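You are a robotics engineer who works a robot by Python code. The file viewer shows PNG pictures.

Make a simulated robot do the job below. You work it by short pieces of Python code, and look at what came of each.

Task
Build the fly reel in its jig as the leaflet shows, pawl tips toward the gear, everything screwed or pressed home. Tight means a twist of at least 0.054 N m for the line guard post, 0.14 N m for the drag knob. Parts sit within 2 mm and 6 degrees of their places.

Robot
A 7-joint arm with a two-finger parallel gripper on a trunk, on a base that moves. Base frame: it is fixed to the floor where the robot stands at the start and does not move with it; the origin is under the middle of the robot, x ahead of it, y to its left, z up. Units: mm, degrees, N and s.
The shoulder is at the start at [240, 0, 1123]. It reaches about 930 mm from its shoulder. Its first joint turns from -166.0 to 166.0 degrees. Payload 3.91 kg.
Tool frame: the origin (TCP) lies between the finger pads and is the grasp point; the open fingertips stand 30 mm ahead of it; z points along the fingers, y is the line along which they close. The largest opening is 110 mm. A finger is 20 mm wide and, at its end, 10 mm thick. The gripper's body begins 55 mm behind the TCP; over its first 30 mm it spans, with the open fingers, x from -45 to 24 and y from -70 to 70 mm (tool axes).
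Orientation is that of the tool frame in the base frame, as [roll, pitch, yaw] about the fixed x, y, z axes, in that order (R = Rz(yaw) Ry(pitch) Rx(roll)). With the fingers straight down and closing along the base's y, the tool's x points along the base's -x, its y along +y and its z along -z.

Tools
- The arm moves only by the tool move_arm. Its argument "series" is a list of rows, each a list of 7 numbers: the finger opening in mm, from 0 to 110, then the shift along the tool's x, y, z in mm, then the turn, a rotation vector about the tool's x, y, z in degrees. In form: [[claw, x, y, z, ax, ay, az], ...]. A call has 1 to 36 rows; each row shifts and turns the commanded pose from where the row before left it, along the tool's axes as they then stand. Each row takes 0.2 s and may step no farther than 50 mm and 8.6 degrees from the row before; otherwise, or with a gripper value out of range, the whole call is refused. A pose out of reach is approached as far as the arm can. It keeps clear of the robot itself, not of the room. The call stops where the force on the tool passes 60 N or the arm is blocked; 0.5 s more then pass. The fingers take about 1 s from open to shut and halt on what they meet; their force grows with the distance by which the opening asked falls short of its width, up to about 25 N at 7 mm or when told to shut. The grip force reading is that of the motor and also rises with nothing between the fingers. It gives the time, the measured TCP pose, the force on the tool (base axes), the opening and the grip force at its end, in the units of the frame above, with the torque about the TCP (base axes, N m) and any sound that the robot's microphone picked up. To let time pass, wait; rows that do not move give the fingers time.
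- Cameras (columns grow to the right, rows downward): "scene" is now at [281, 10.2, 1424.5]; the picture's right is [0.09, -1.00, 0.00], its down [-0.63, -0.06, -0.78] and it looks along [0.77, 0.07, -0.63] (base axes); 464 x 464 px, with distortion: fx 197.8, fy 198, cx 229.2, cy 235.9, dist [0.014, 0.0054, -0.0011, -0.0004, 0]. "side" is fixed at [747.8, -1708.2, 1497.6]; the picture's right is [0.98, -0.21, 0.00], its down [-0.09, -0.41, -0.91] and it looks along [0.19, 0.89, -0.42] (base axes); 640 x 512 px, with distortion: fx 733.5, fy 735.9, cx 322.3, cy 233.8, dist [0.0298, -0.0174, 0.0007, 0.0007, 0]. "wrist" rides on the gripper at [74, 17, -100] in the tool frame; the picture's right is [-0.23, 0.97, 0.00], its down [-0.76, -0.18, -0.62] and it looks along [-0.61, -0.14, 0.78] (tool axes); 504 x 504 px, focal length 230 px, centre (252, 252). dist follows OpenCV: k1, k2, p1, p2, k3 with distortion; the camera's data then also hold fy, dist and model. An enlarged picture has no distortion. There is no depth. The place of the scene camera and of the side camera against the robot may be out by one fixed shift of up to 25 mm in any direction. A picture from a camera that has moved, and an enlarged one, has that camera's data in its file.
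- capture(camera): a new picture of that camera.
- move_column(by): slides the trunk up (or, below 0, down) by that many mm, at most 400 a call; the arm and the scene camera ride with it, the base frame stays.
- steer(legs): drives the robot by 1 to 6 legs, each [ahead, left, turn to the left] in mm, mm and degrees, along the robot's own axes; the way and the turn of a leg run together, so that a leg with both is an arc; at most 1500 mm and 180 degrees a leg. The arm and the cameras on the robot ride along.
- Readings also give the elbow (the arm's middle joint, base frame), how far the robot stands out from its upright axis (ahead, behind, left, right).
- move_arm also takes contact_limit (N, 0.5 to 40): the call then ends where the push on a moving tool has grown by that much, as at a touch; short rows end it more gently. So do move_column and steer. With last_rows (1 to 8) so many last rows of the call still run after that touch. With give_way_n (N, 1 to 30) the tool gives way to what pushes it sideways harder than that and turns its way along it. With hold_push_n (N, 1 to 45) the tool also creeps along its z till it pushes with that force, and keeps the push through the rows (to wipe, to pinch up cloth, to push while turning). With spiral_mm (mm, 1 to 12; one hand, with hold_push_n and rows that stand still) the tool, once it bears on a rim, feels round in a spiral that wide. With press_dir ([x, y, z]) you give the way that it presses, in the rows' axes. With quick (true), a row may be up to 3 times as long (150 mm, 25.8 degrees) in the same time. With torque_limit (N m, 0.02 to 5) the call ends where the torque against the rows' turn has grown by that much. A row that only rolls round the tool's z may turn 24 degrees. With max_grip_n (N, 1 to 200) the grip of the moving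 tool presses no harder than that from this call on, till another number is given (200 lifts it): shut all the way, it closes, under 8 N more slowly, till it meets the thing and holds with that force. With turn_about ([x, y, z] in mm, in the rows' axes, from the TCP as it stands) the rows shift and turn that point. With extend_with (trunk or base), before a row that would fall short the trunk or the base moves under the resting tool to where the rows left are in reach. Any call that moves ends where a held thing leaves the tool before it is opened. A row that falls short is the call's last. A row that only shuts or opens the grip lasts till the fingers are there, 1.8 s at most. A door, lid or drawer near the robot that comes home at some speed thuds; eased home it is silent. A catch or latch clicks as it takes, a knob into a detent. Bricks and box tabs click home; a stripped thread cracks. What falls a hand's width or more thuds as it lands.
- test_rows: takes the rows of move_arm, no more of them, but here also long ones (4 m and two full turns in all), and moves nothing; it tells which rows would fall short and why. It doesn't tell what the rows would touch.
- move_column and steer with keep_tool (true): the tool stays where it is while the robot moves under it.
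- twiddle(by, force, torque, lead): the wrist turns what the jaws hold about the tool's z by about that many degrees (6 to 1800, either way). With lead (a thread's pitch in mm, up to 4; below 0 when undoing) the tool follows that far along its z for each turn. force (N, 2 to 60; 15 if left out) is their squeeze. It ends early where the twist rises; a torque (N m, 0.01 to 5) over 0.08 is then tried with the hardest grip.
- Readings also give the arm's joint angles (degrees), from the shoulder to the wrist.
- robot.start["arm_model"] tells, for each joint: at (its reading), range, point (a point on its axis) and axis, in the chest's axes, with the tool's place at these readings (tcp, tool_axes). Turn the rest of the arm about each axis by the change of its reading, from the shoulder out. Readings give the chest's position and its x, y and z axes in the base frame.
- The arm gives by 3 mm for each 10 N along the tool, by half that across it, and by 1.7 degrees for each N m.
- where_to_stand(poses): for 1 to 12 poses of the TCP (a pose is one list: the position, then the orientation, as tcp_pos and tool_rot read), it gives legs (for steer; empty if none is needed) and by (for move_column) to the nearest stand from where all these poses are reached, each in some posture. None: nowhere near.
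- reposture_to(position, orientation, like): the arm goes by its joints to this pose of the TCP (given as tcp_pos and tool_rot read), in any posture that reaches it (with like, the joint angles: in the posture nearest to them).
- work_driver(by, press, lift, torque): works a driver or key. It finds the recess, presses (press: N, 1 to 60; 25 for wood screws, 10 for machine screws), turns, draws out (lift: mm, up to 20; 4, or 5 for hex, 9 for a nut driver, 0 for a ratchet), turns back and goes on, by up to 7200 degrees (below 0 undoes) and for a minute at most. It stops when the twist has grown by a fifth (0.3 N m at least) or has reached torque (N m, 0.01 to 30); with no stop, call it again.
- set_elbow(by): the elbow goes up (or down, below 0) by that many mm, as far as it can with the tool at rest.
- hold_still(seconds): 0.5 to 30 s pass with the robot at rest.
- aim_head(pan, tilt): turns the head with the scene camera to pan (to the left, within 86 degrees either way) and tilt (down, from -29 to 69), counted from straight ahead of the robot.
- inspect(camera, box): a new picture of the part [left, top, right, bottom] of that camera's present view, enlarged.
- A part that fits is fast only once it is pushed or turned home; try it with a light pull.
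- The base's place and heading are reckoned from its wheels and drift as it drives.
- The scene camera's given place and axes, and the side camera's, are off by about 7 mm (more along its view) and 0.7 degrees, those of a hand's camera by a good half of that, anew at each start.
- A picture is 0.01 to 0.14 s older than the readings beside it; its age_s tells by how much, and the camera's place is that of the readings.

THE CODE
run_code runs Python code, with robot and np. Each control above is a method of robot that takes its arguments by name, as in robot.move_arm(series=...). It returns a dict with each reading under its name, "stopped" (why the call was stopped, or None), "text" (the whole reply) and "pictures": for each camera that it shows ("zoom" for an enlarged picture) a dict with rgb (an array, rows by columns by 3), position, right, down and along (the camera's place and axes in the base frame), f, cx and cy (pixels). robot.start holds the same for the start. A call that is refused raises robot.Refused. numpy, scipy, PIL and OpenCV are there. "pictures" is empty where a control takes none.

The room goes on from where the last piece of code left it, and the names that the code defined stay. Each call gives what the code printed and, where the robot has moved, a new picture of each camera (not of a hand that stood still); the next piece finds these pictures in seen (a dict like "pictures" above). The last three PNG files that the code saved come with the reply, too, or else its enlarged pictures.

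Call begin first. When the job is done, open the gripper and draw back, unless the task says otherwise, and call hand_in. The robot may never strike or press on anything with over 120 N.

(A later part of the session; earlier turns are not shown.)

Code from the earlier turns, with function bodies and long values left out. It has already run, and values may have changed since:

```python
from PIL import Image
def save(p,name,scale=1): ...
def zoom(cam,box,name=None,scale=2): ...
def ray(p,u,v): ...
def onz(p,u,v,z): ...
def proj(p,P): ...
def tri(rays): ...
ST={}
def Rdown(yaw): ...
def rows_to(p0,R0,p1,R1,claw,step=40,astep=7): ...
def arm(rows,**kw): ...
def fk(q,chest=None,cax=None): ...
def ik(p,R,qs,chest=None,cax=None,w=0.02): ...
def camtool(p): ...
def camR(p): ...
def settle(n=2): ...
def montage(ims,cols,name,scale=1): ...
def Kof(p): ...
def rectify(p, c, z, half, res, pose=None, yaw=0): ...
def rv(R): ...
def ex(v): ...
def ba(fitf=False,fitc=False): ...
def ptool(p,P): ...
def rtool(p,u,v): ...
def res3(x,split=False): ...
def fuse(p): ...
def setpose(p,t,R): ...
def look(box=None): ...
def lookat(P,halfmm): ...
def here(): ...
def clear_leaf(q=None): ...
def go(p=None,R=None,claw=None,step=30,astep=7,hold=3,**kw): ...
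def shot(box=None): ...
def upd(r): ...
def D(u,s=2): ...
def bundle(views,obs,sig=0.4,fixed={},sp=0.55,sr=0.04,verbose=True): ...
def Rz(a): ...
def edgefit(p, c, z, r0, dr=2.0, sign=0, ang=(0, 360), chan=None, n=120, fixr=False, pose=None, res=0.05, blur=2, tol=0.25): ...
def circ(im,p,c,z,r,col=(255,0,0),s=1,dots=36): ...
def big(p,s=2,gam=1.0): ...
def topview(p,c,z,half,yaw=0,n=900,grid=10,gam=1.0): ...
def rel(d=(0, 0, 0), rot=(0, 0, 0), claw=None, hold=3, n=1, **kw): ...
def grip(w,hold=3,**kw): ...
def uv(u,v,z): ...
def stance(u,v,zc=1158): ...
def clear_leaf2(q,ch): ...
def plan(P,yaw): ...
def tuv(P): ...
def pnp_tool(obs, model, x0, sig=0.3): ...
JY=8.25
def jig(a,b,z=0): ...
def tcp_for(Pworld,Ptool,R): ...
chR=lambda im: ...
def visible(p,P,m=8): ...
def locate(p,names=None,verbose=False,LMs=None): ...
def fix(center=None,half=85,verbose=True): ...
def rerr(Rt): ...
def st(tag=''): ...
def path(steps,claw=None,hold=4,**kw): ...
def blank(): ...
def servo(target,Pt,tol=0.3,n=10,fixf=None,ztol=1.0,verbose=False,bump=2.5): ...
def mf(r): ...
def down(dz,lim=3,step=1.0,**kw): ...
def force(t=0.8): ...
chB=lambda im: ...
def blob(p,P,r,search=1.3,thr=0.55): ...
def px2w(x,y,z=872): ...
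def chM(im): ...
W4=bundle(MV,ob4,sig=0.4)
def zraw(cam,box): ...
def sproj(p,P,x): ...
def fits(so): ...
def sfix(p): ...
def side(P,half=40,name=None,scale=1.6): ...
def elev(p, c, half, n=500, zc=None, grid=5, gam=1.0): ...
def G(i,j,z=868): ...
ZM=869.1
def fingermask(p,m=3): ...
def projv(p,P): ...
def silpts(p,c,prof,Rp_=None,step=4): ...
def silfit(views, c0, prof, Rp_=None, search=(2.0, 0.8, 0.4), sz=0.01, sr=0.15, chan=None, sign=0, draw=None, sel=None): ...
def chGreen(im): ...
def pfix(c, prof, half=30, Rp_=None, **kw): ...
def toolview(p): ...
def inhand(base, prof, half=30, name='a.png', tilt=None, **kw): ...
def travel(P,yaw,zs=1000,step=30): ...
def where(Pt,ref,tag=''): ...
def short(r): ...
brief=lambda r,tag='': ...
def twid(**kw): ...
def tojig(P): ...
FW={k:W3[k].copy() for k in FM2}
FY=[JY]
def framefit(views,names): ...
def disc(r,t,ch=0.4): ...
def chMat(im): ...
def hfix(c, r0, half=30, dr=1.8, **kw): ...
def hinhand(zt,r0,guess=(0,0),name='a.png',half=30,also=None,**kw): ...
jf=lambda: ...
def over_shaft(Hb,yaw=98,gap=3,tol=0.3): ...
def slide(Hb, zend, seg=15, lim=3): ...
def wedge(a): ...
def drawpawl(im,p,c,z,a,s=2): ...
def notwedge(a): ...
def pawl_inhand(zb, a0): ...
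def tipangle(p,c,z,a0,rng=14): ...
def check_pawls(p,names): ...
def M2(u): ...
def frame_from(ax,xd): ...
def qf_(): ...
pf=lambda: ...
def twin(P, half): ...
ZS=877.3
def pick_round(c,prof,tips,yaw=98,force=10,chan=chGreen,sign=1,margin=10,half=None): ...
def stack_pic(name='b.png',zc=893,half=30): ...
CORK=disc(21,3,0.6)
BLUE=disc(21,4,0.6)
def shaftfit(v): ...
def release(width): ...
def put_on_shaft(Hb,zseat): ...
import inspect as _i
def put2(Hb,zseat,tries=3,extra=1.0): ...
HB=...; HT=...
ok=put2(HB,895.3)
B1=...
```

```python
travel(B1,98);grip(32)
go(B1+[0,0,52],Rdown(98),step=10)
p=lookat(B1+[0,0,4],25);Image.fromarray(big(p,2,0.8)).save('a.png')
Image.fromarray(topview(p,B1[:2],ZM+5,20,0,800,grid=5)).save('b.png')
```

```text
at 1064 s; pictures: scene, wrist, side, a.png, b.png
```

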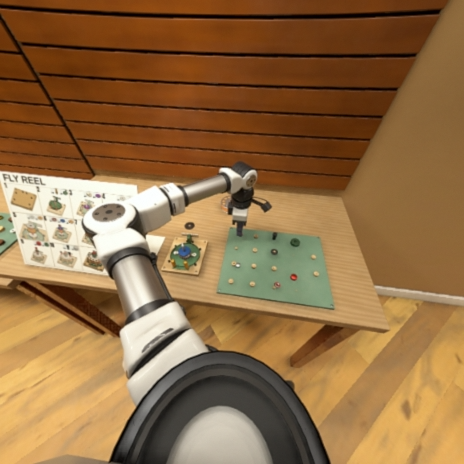

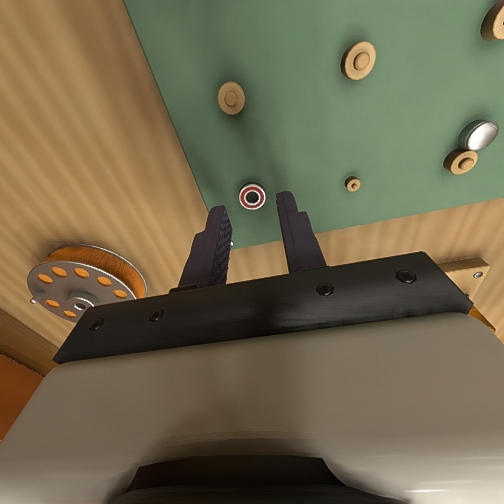

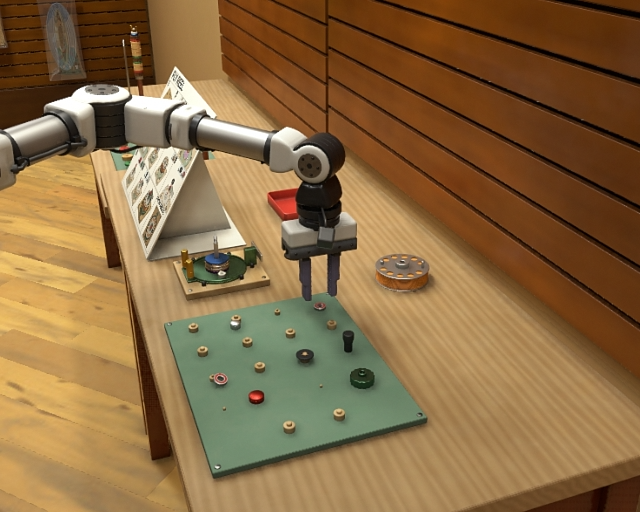

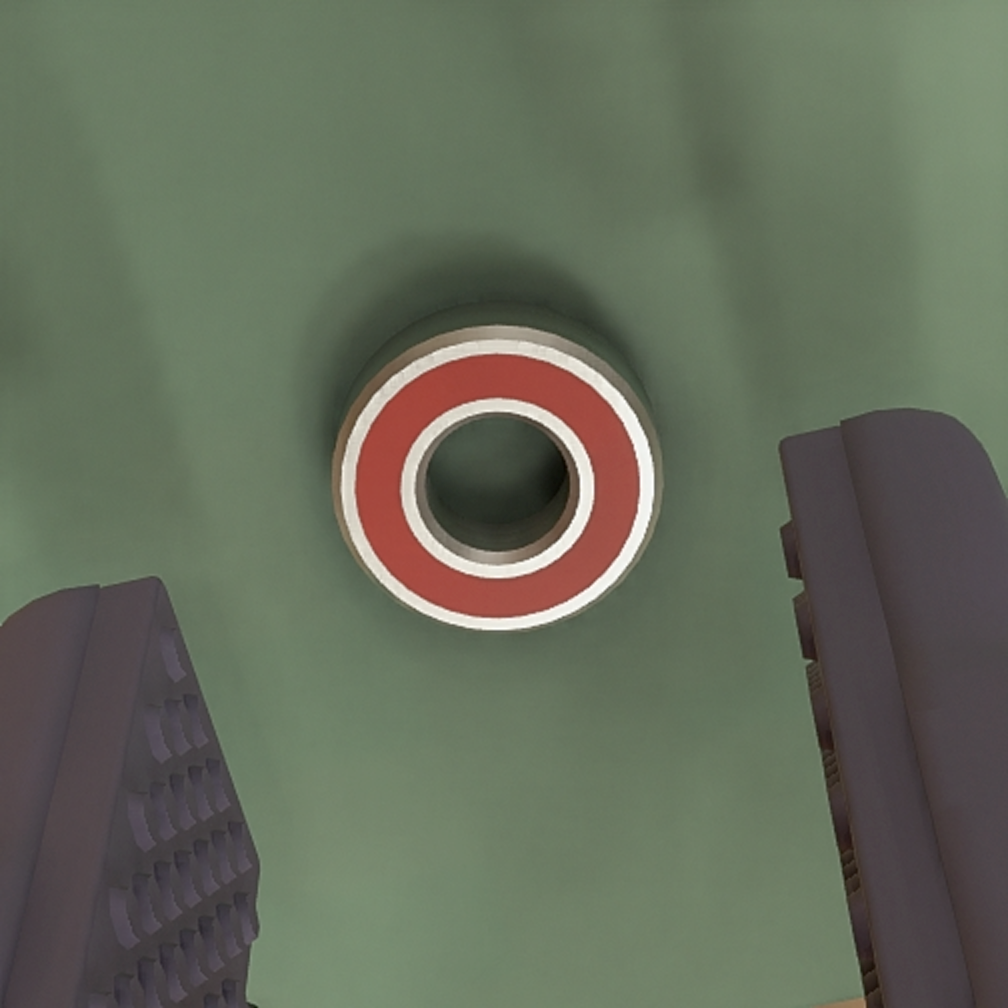

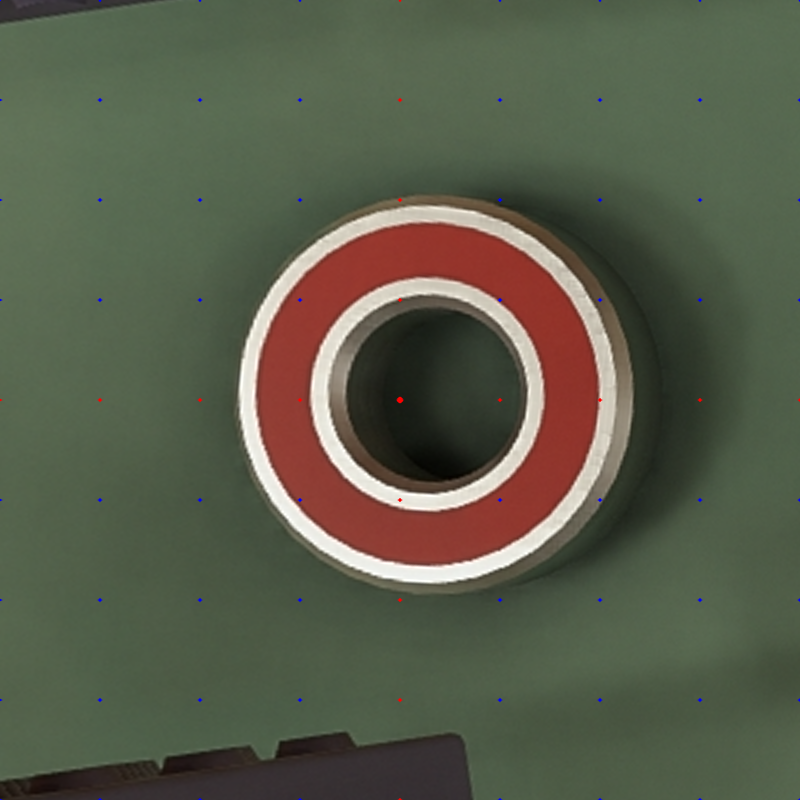

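```python
x,qf=edgefit(p,B1[:2]+[1.4,0.3],ZM+5,8.55,0.6,chan=chGreen,sign=1);print(x,qf)
B1=np.r_[x[:2],ZM]
Image.fromarray(elev(side(B1),B1+[0,0,4],15,750,grid=1)).save('b.png')
RB=float(x[2])
def pick_bearing(c,yaw=98,th=5,force=10,w=30):
    ct=np.r_[c[:2],ZM+th];pf=lambda:hfix(ct,RB,half=20,dr=1.3,chan=chGreen,sign=1)
    grip(w)
    servo(np.r_[c[:2],ZM+42],[0,0,0],tol=1.0,ztol=3,fixf=pf)
    r=go(np.r_[c[:2],ZM+33],Rdown(yaw),step=3,contact_limit=2);assert not r['stopped']
    p=servo(np.r_[c[:2],ZM+31.6],[0,0,0],tol=0.45,ztol=0.5,fixf=pf);assert p['res'][1]>0.5
    print('F',mf(ST['r']).round(2))
    grip(24);grip(0,max_grip_n=5);r=grip(0,max_grip_n=force);brief(r)
    assert abs(r['gripper_width']-20)<2.5
    zb=p['t'][2]-ZM
    path([(0,0,2)]*4+[(0,0,5)]*5)
    return hinhand(zb-th,RB,half=20,chan=chGreen,sign=1)+[0,0,th]
HB=pick_bearing(B1);print(HB)
P=ST['p']+ST['R']@HB;Image.fromarray(elev(side(P),P+[0,0,4],20,800,grid=2)).save('c.png')
```

```text
[ 965.329 -702.436    8.536] 0.5666666666666667
servo 3 err [ 0.17  0.4  -0.82] rot [179.81  -0.09 -81.91] (8.51, 1.0)
servo 10 err [-0.51  0.15  0.34] rot [-179.89    0.28  -81.99] (8.54, 1.0)
F [ 0.06  0.15 -0.23]
t 1085.3 p [966.1, -702.1, 901.4] rot [-179.9, 0.3, -82.0] F [-0.2, -0.1, 0.5] T [-0.01, 0.01, 0.04] w 20.4 g 9.7 ['mean force: [-0.04, -0.36, 0.09]']
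in hand [-0.13  0.01  8.52] 1.0
[-0.128  0.015 31.257]
at 1088 s; pictures: scene, wrist, side, b.png, a.png, c.png
```

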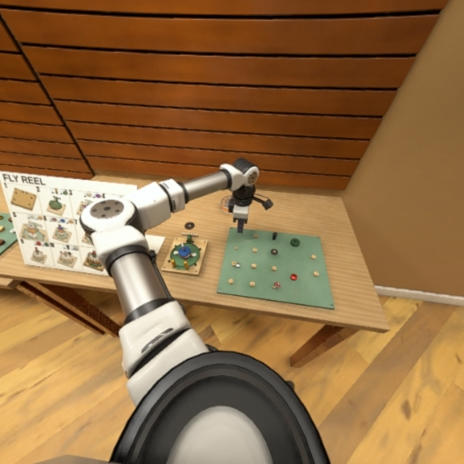

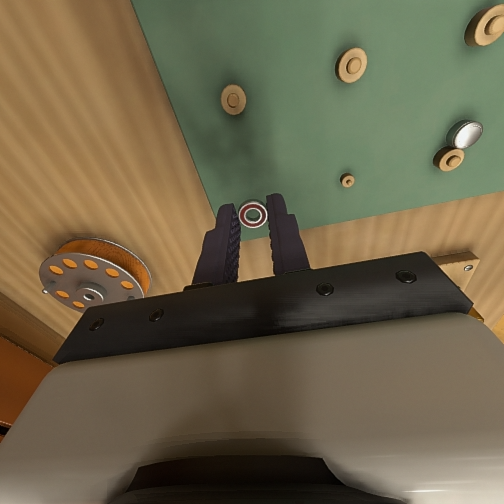

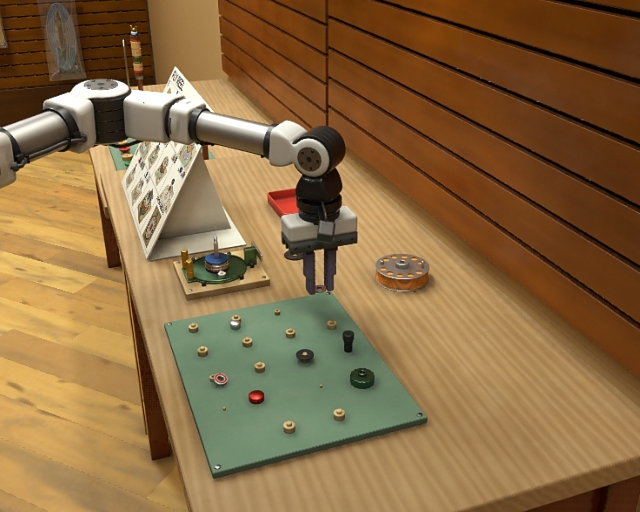

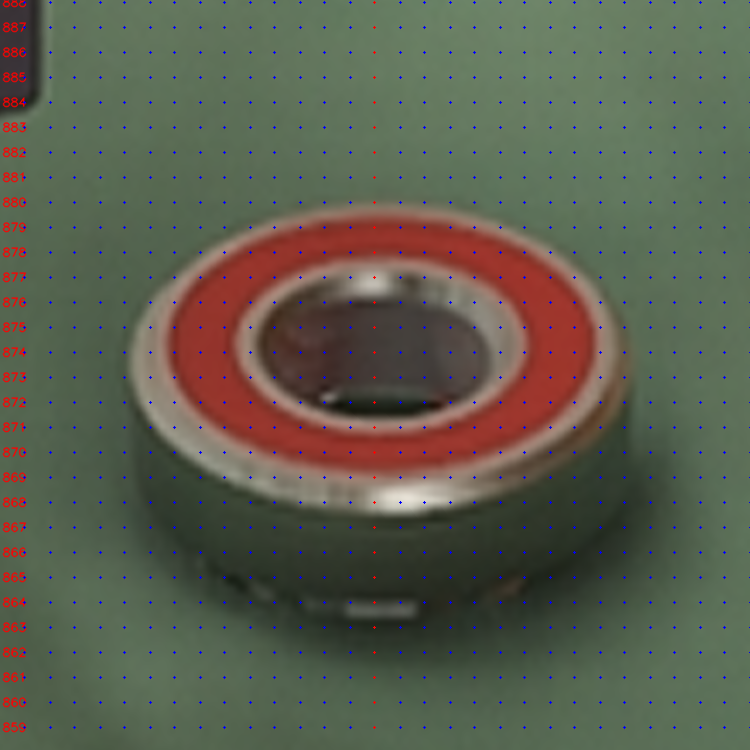

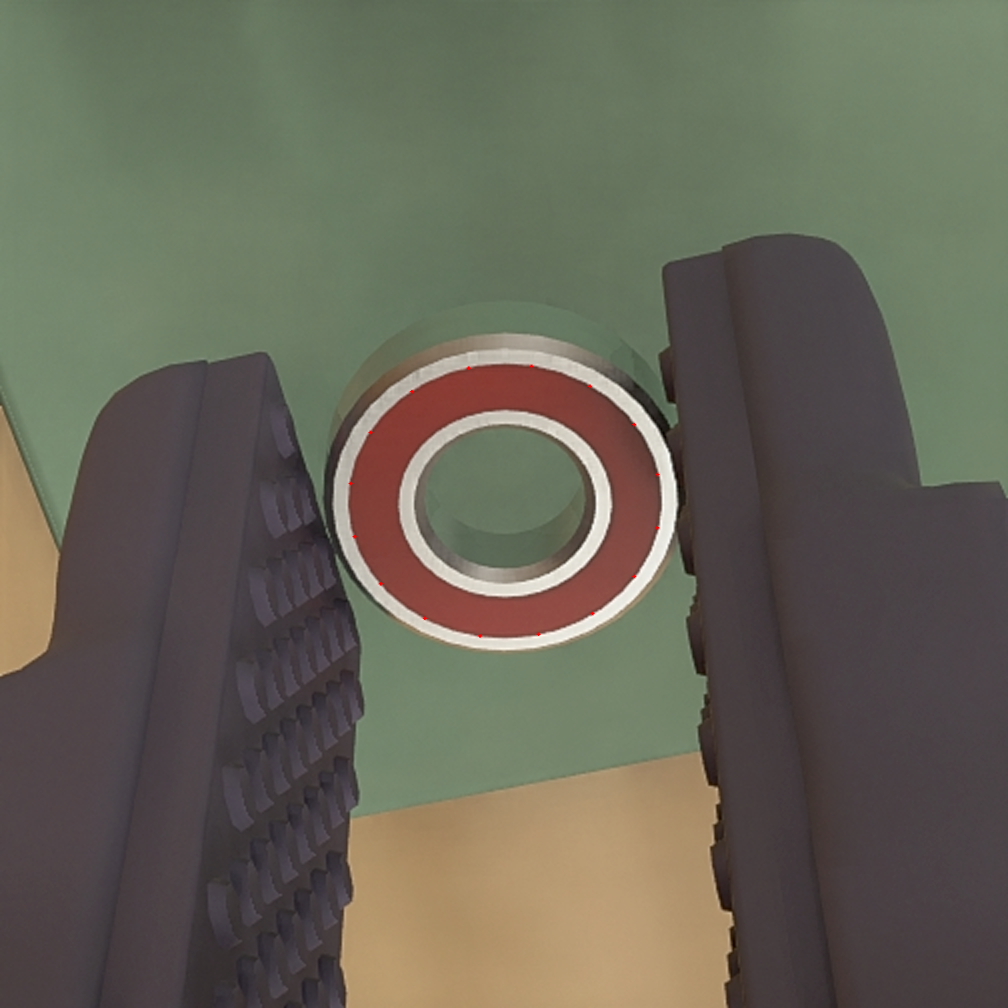

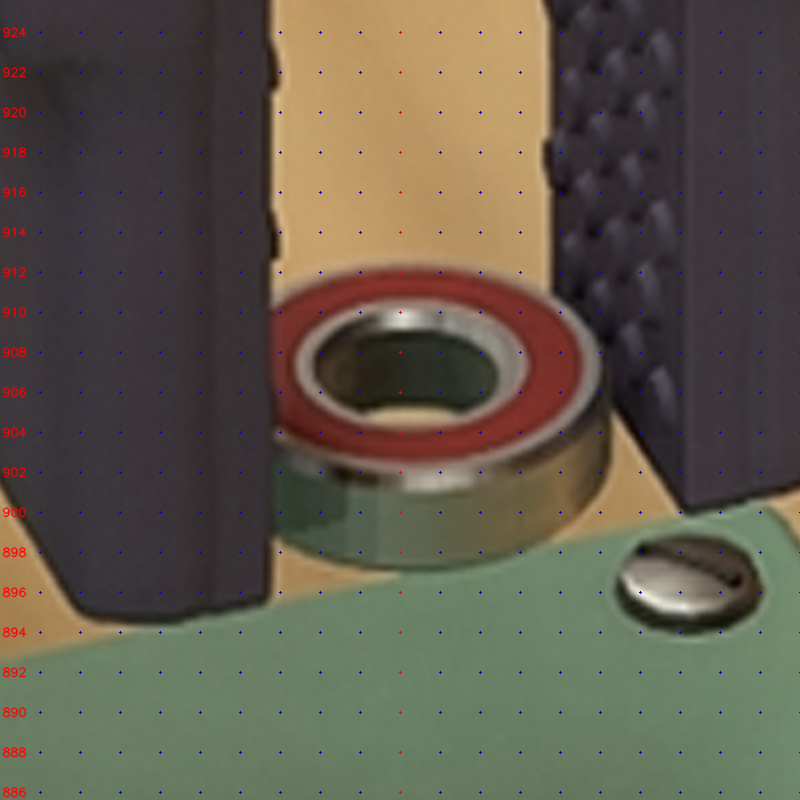

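```python
B2=uv(655,-972,ZM)
Image.fromarray(elev(side(B2),B2+[0,0,6],24,900,grid=2)).save('a.png')
import os
print([f for f in os.listdir('.') if not f.endswith('_zoom.png')][:60])
zoom('scene',[14,208,84,278],'b.png',2);zoom('scene',[76,218,146,288],'c.png',2)
```

```text
['now.json', '.link', '.new', 'a.png', '.mark', 'c.png', '.shown', 'printed.txt', 'pics', 'b.png']
at 1088 s; pictures: a.png, b.png, c.png
```

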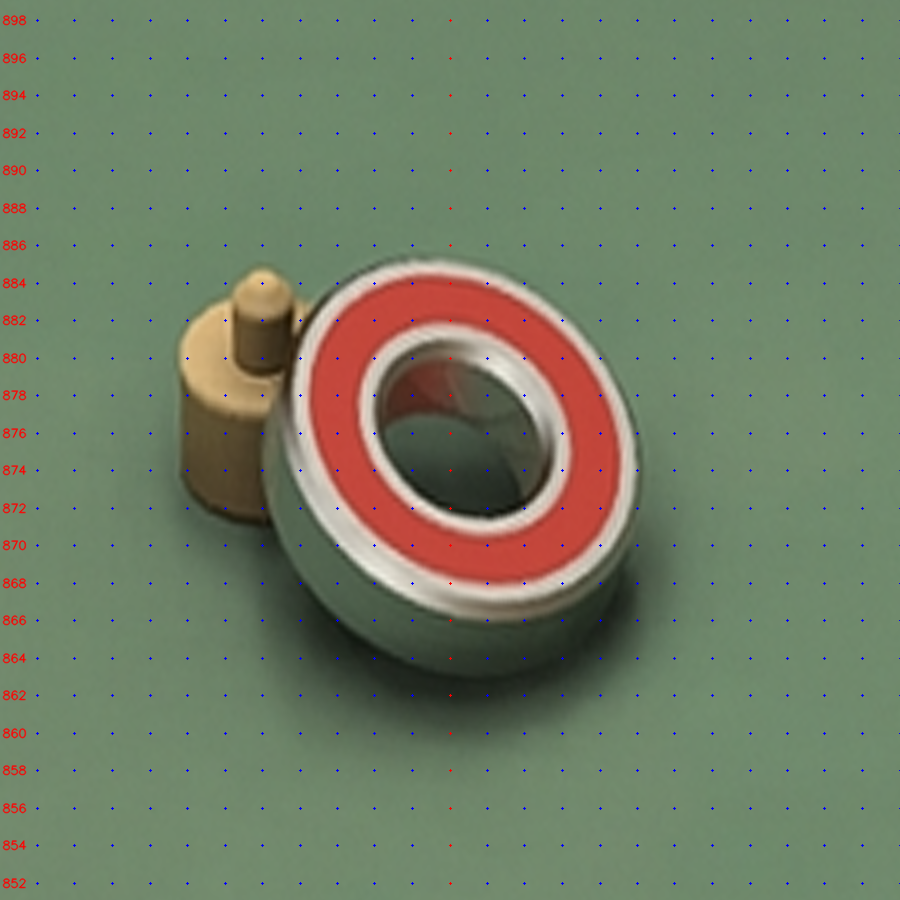

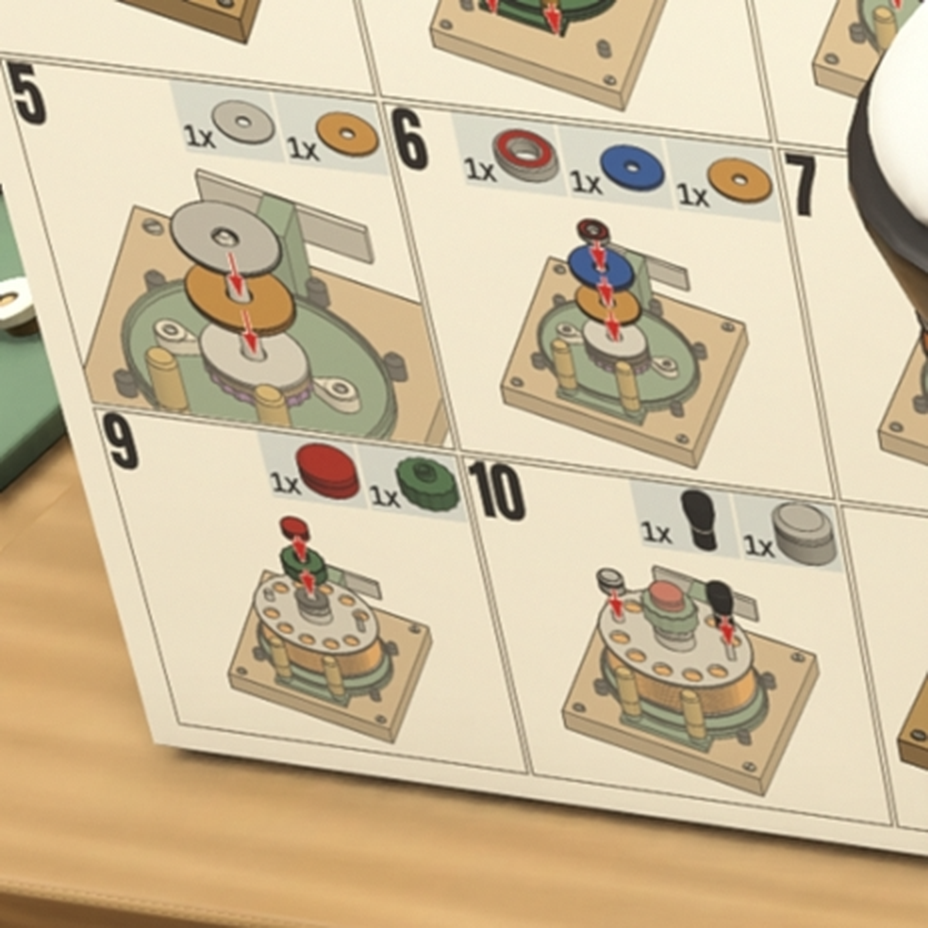

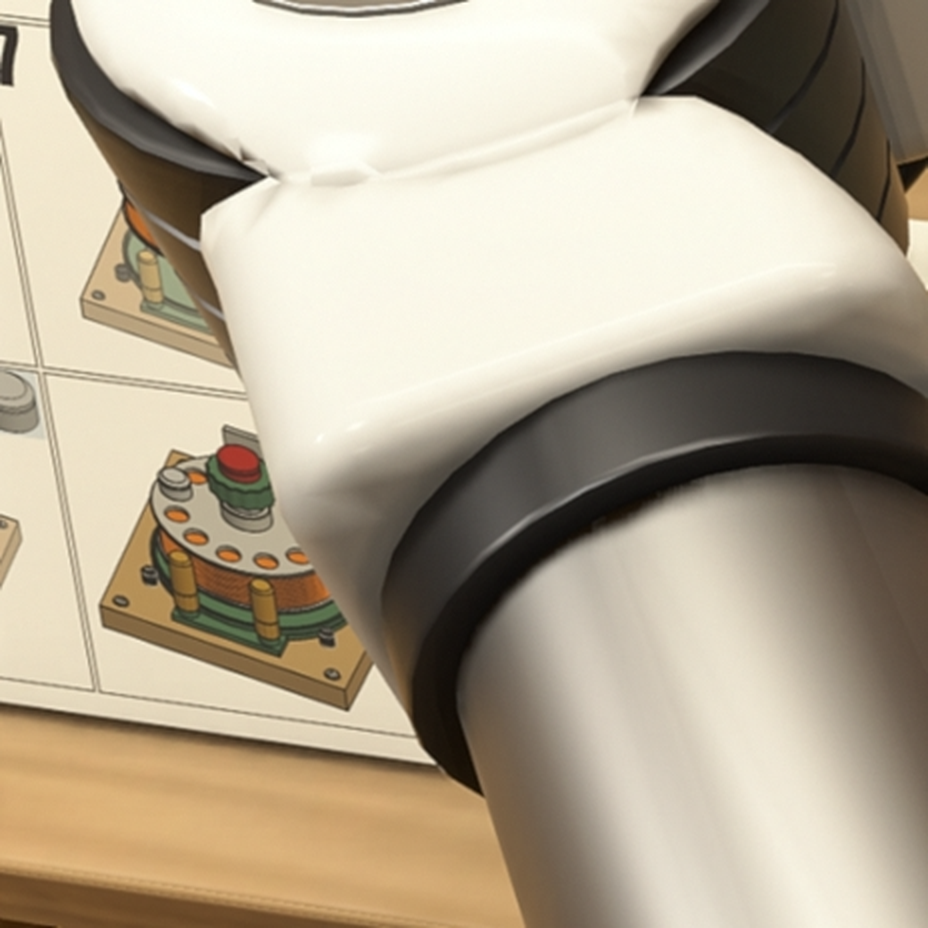

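```python
ok=put2(HB,899.3,extra=1.0);print(ok)
if ok:
    release(28);stack_pic(zc=900)
```

```text
servo 6 err [ 0.    0.16 -0.13] rot [-179.69   -0.29  -81.86] {'sFR': 0.13, 'sFL': 0.15, 'sBR': 0.17}
  z 944.0 off [ 0.01 -0.14] F [-0.3  0.   0. ] 3
  z 931.4 off [-0.3  -0.37] F [ 0.1 -0.1  0. ] 3
servo 5 err [-0.68 -0.22  0.39] rot [-179.7    -0.32  -81.84] {'sFR': 0.14, 'sFL': 0.17, 'sBR': 0.16}
  z 930.6 off [0.66 0.23] F [ 0.   0.1 -0.4] 3
  z 915.2 off [-0.   -0.19] F [ 0.2  0.1 -0.5] 3
  z 900.9 off [-1.    0.04] F [ 0.6 -0.4 -0.1] 2
  z 900.8 off [-0.14  0.32] F [ 0.1 -0.2 -0.4] 2
 part-ref [ -0.11   0.29 -40.02] rot [-179.7   -0.3  -81.9] 2
gap 1.5252556902742072
True
t 1118.9 p [812.9, -543.2, 932.7] rot [-179.7, -0.3, -81.9] F [-0.8, -0.2, 0.3] T [0.0, 0.01, 0.04] w 28.2 g 0.0 ['mean force: [0.16, 0.0, 0.07]']
shaft moved [-0.62 -0.09] 2.04 1.0 3 True
at 1122 s; pictures: scene, wrist, side, b.png
```

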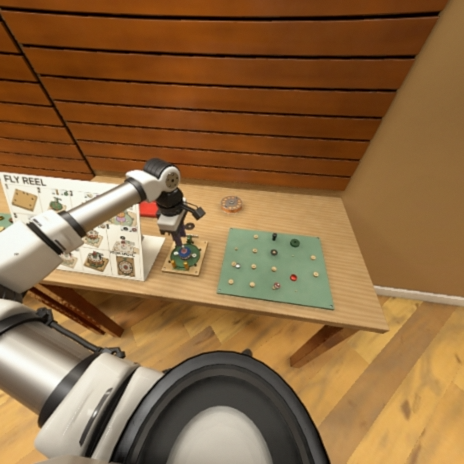

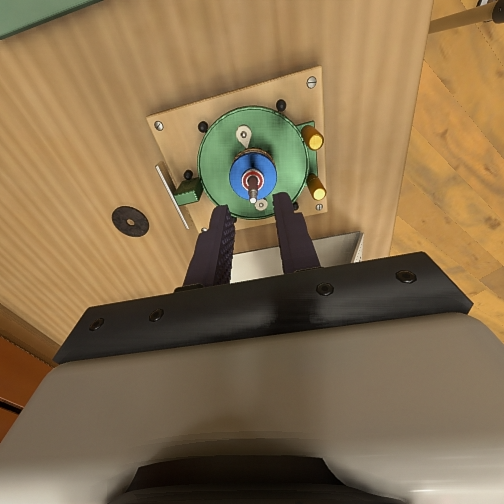

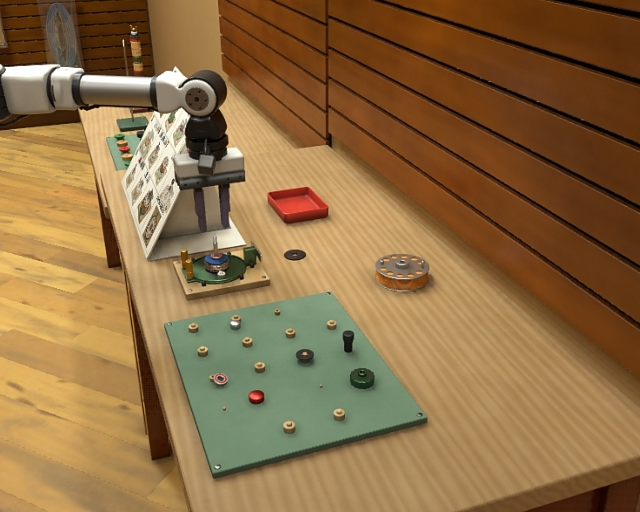

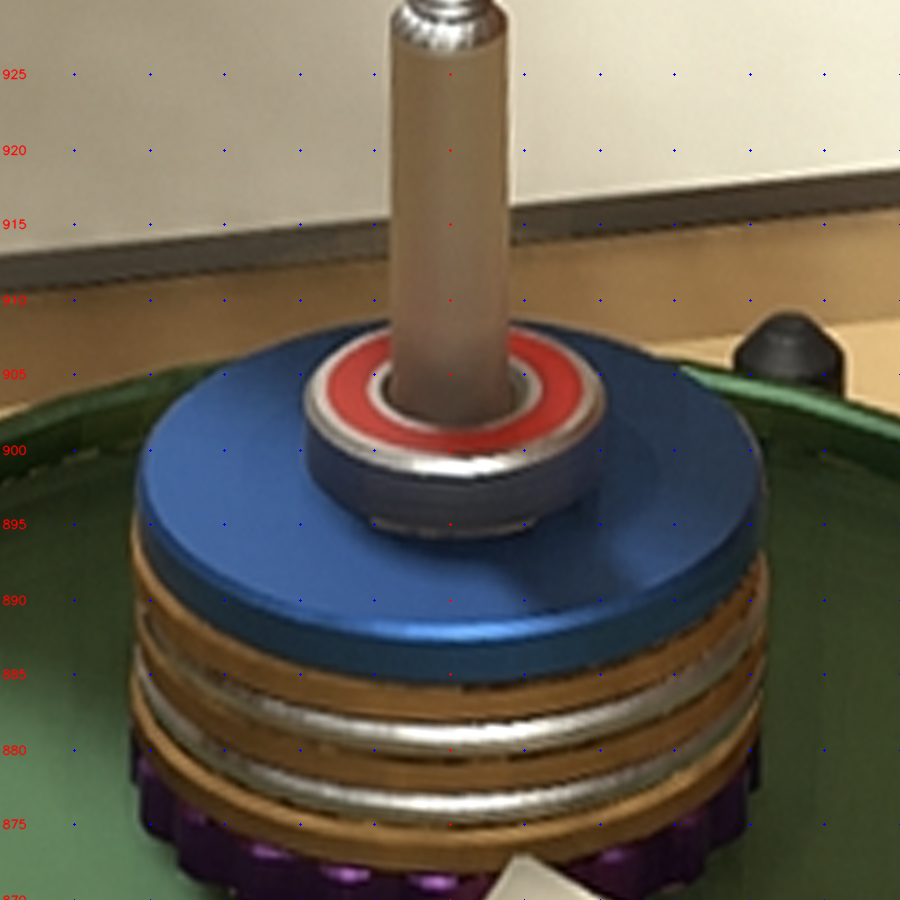

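```python
print(FW,FY)
v=lookat(jig(0,-5,10),70);locate(v) if False else None
S0=uv(1040,-786,859)
side(S0+[0,0,15],60,'a.png')
```

```text
{'shaft': array([ 811.815, -542.564,  940.846]), 'studL': array([ 756.797, -530.373,  890.786]), 'studR': array([ 763.511, -571.774,  890.745]), 'pinL': array([ 806.562, -510.089,  885.   ]), 'pinR': array([ 817.012, -574.845,  885.   ])} [np.float64(8.89149898093182)]
at 1122 s; pictures: a.png
```

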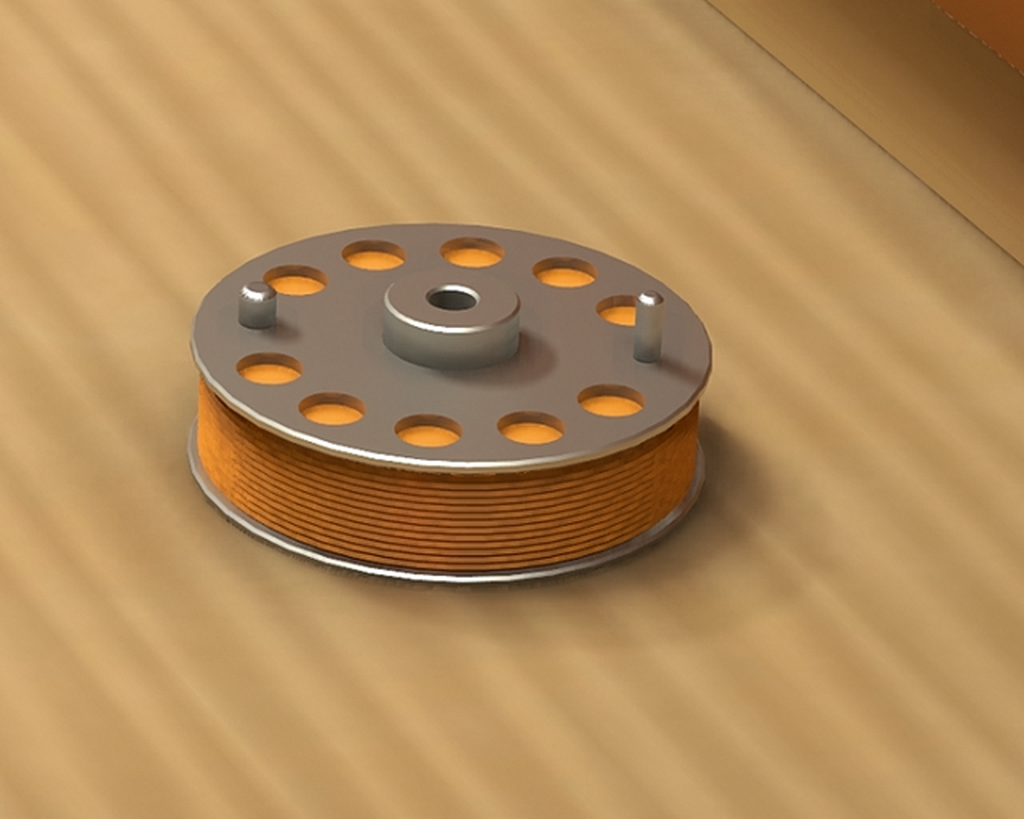

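```python
v=lookat(jig(0,-5,10),100);im=check_pawls(v,['pinL','pinR']);Image.fromarray(im).save('b.png')
ps=side(S0+[0,0,15],60)
Image.fromarray(topview(ps,S0[:2],883,70,0,900,grid=10)).save('a.png')
Image.fromarray(elev(ps,S0+[0,0,15],60,960,grid=5)).save('c.png')
for z in (914,960,1000):
    print(z,plan(np.r_[S0[:2],z],156))
print(ST['r']['text'][:1500])
print(robot.where_to_stand(poses=[[S0[0],S0[1],914,180,0,-24],[S0[0],S0[1],1000,180,0,-24]])['text'])
```

```text
pinL off [-0.15  0.49] 0.78 tip vs gear 7.5
pinR off [-0.2 -1. ] 0.79 tip vs gear -2.7
914 (array([-11.,  87.,  93.,  11.,  88.,  85.,  33.]), np.float64(8.1), [294, 266, 353, 451])
960 (array([-11.,  90.,  92.,  11.,  88.,  89.,  33.]), np.float64(7.3), [297, 269, 355, 445])
1000 (array([-11.,  94.,  92.,  11.,  88.,  92.,  33.]), np.float64(8.2), [301, 275, 355, 442])
time_s: 1121.6
tcp_pos: [811.1, -542.2, 988.3]
tool_rot: [-179.7, -0.3, -81.9]
contact_force: [-0.6, 0.6, -0.2]
mean force: [-0.05, -0.12, 0.2]
torque: [-0.02, 0.0, 0.02]
gripper_width: 28.2
finger_force: 0.1
joint angles: [-82.1, 94.7, 88.6, 110.8, 85.0, 89.2, 62.0]
elbow: [461.2, -452.5, 1194.0]
joints allow a turn about the tool's z of: [110.0, -230.0]
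trunk travel left (down, up): [-677.0, 5.0]
robot x, y, heading: [196.5, -848.3, 8.7]
stands out: [714.0, 340.0, 418.0, 340.0]
chest position: [333.3, -826.8, 1161.5]
chest axes: [[0.9881, 0.1536, 0.0], [-0.1536, 0.9881, 0.0], [0.0, 0.0, 1.0]]
head pan, tilt: [7.9, 48.0]
legs: [[150.0, 75.0, 0.0]]
by: 0.0
at 1122 s; pictures: scene, wrist, side, b.png, a.png, c.png
```

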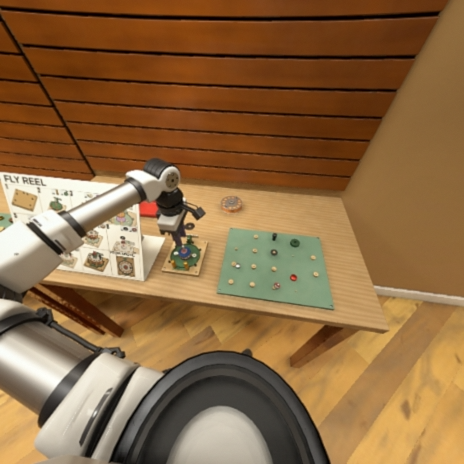

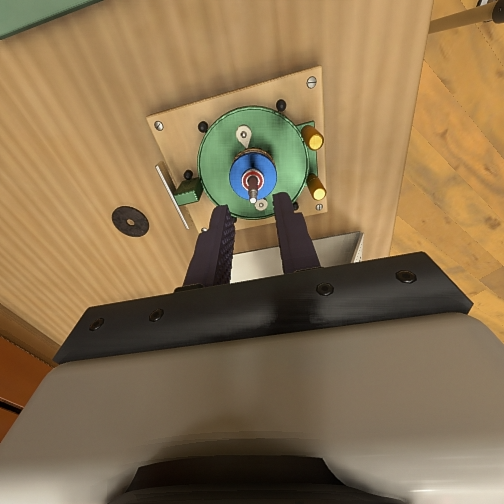

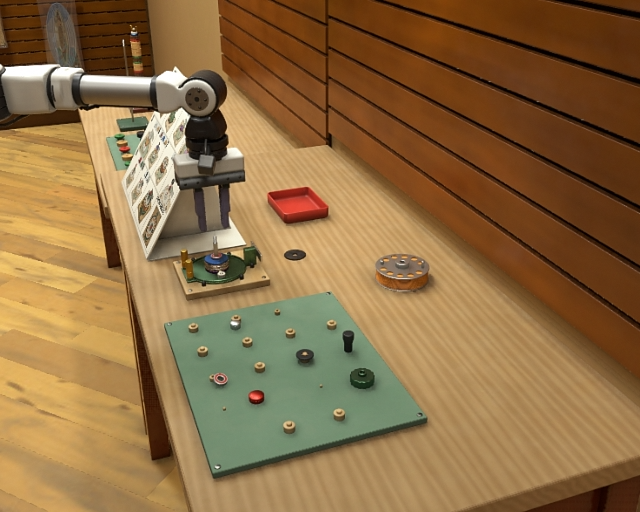

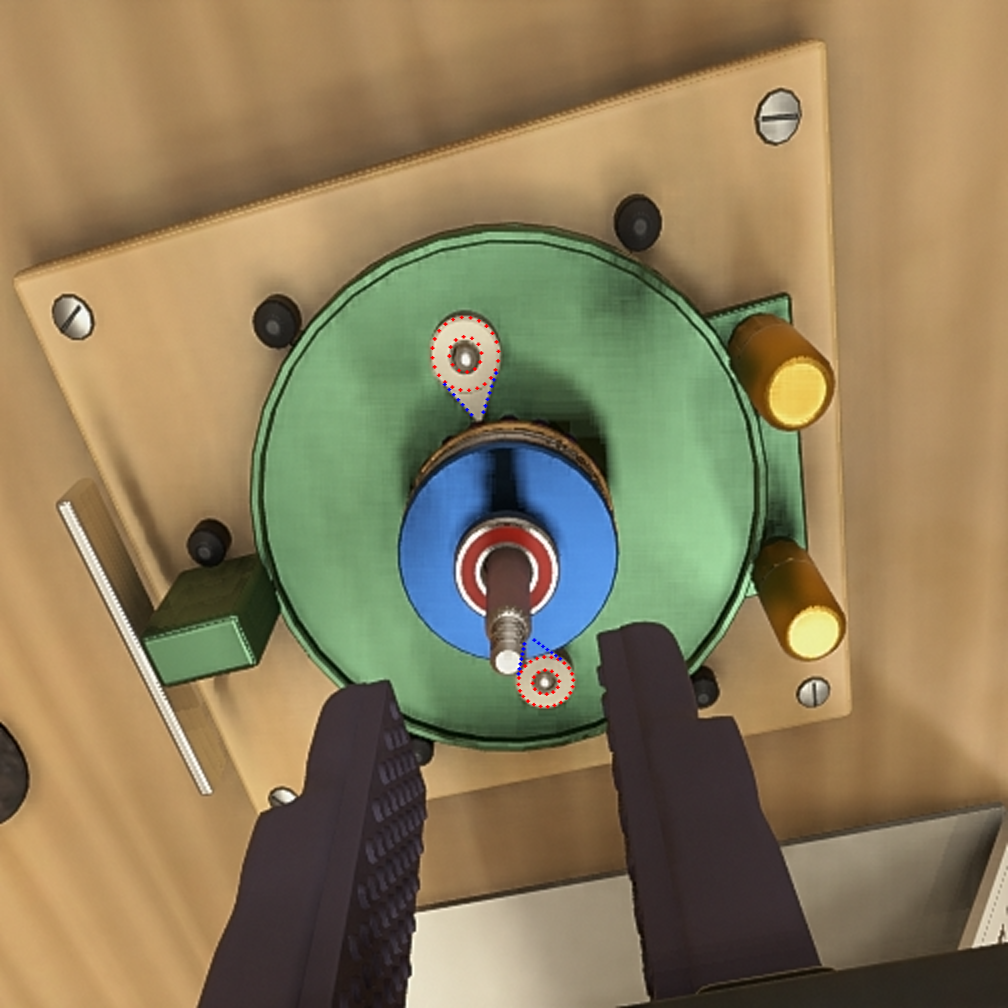

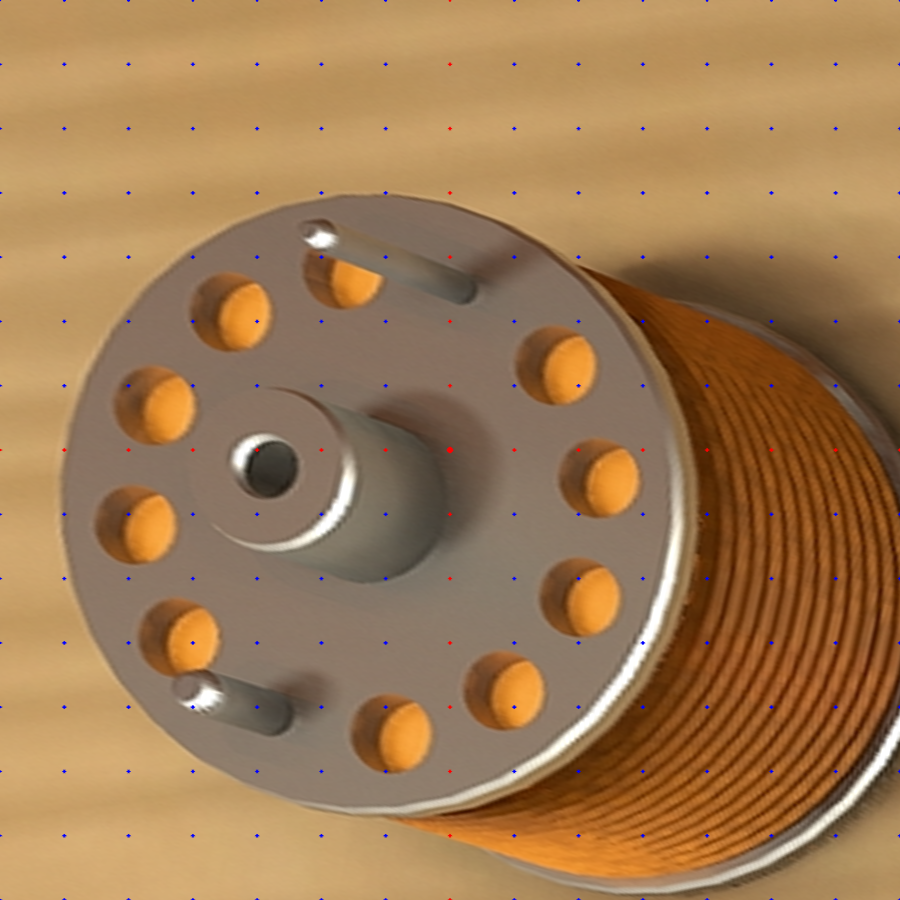

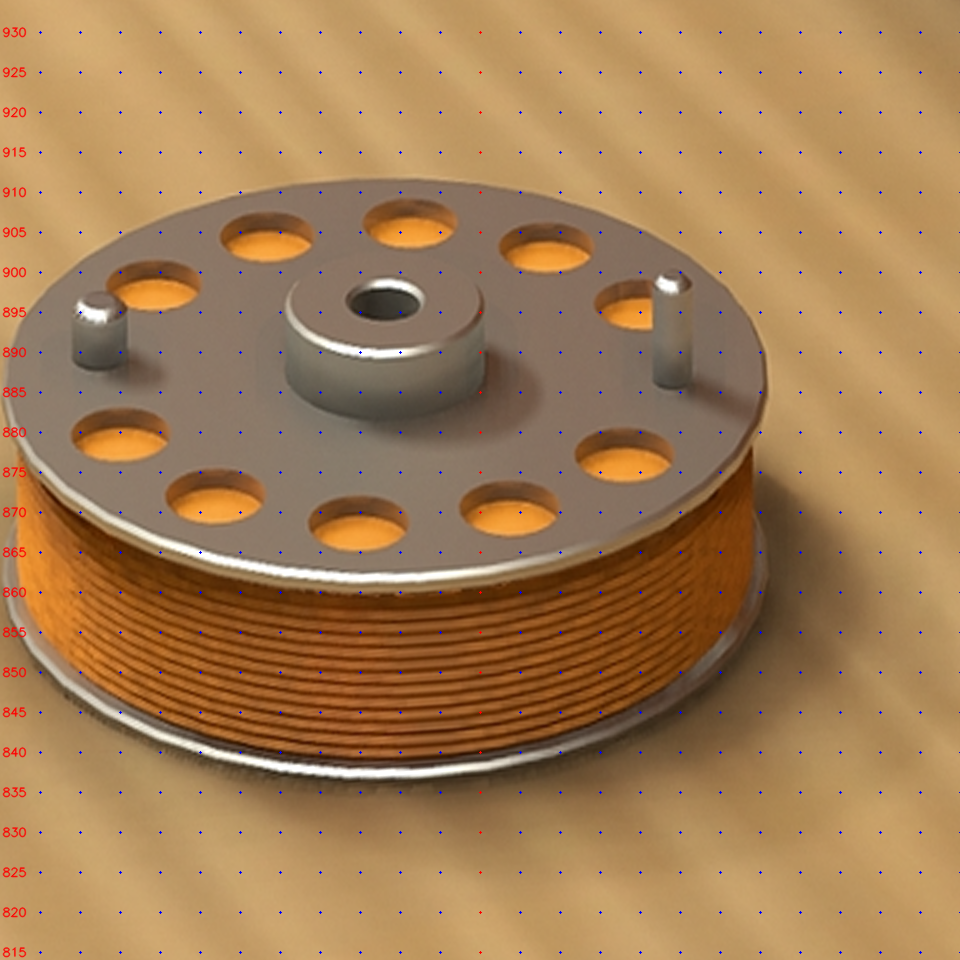

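```python
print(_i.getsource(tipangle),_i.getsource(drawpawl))
grip(70)
travel(jig(25,8,1000-872.3),20,zs=1000);print(clear_leaf())
go(jig(25,8,985-872.3),Rdown(20),step=8)
v=lookat(jig(0,0,10),95);shaftfit(v);framefit([v],['shaft','pinL','pinR']) if False else None
im=check_pawls(v,['pinL','pinR']);Image.fromarray(im).save('a.png')
dt=v['t']-v['raw'][0]
v2=lookat(jig(0,0,10),48);setpose(v2,v['t'],v['R'])
Image.fromarray(topview(v2,FW['shaft'][:2],884.2,45,JY,1000,grid=0)).save('b.png')
```

```text
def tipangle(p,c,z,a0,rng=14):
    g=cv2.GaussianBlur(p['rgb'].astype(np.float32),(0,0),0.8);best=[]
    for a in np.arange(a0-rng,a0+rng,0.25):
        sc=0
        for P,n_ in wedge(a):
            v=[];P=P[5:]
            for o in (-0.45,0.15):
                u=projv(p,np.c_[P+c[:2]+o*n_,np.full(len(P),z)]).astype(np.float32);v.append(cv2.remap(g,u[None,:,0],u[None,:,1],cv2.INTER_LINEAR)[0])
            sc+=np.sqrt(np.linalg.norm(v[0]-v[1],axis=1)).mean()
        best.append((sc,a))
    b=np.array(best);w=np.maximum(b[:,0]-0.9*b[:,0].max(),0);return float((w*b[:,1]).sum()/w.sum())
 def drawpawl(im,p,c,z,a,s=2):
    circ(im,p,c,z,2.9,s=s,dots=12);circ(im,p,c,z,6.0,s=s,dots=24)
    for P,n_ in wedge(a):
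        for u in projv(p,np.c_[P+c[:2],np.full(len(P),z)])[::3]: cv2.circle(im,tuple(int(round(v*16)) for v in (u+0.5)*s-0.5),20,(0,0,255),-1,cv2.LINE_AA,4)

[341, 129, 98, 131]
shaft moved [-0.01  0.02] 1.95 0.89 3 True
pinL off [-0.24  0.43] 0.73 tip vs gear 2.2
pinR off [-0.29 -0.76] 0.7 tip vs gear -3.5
at 1128 s; pictures: scene, wrist, side, a.png, b.png
```

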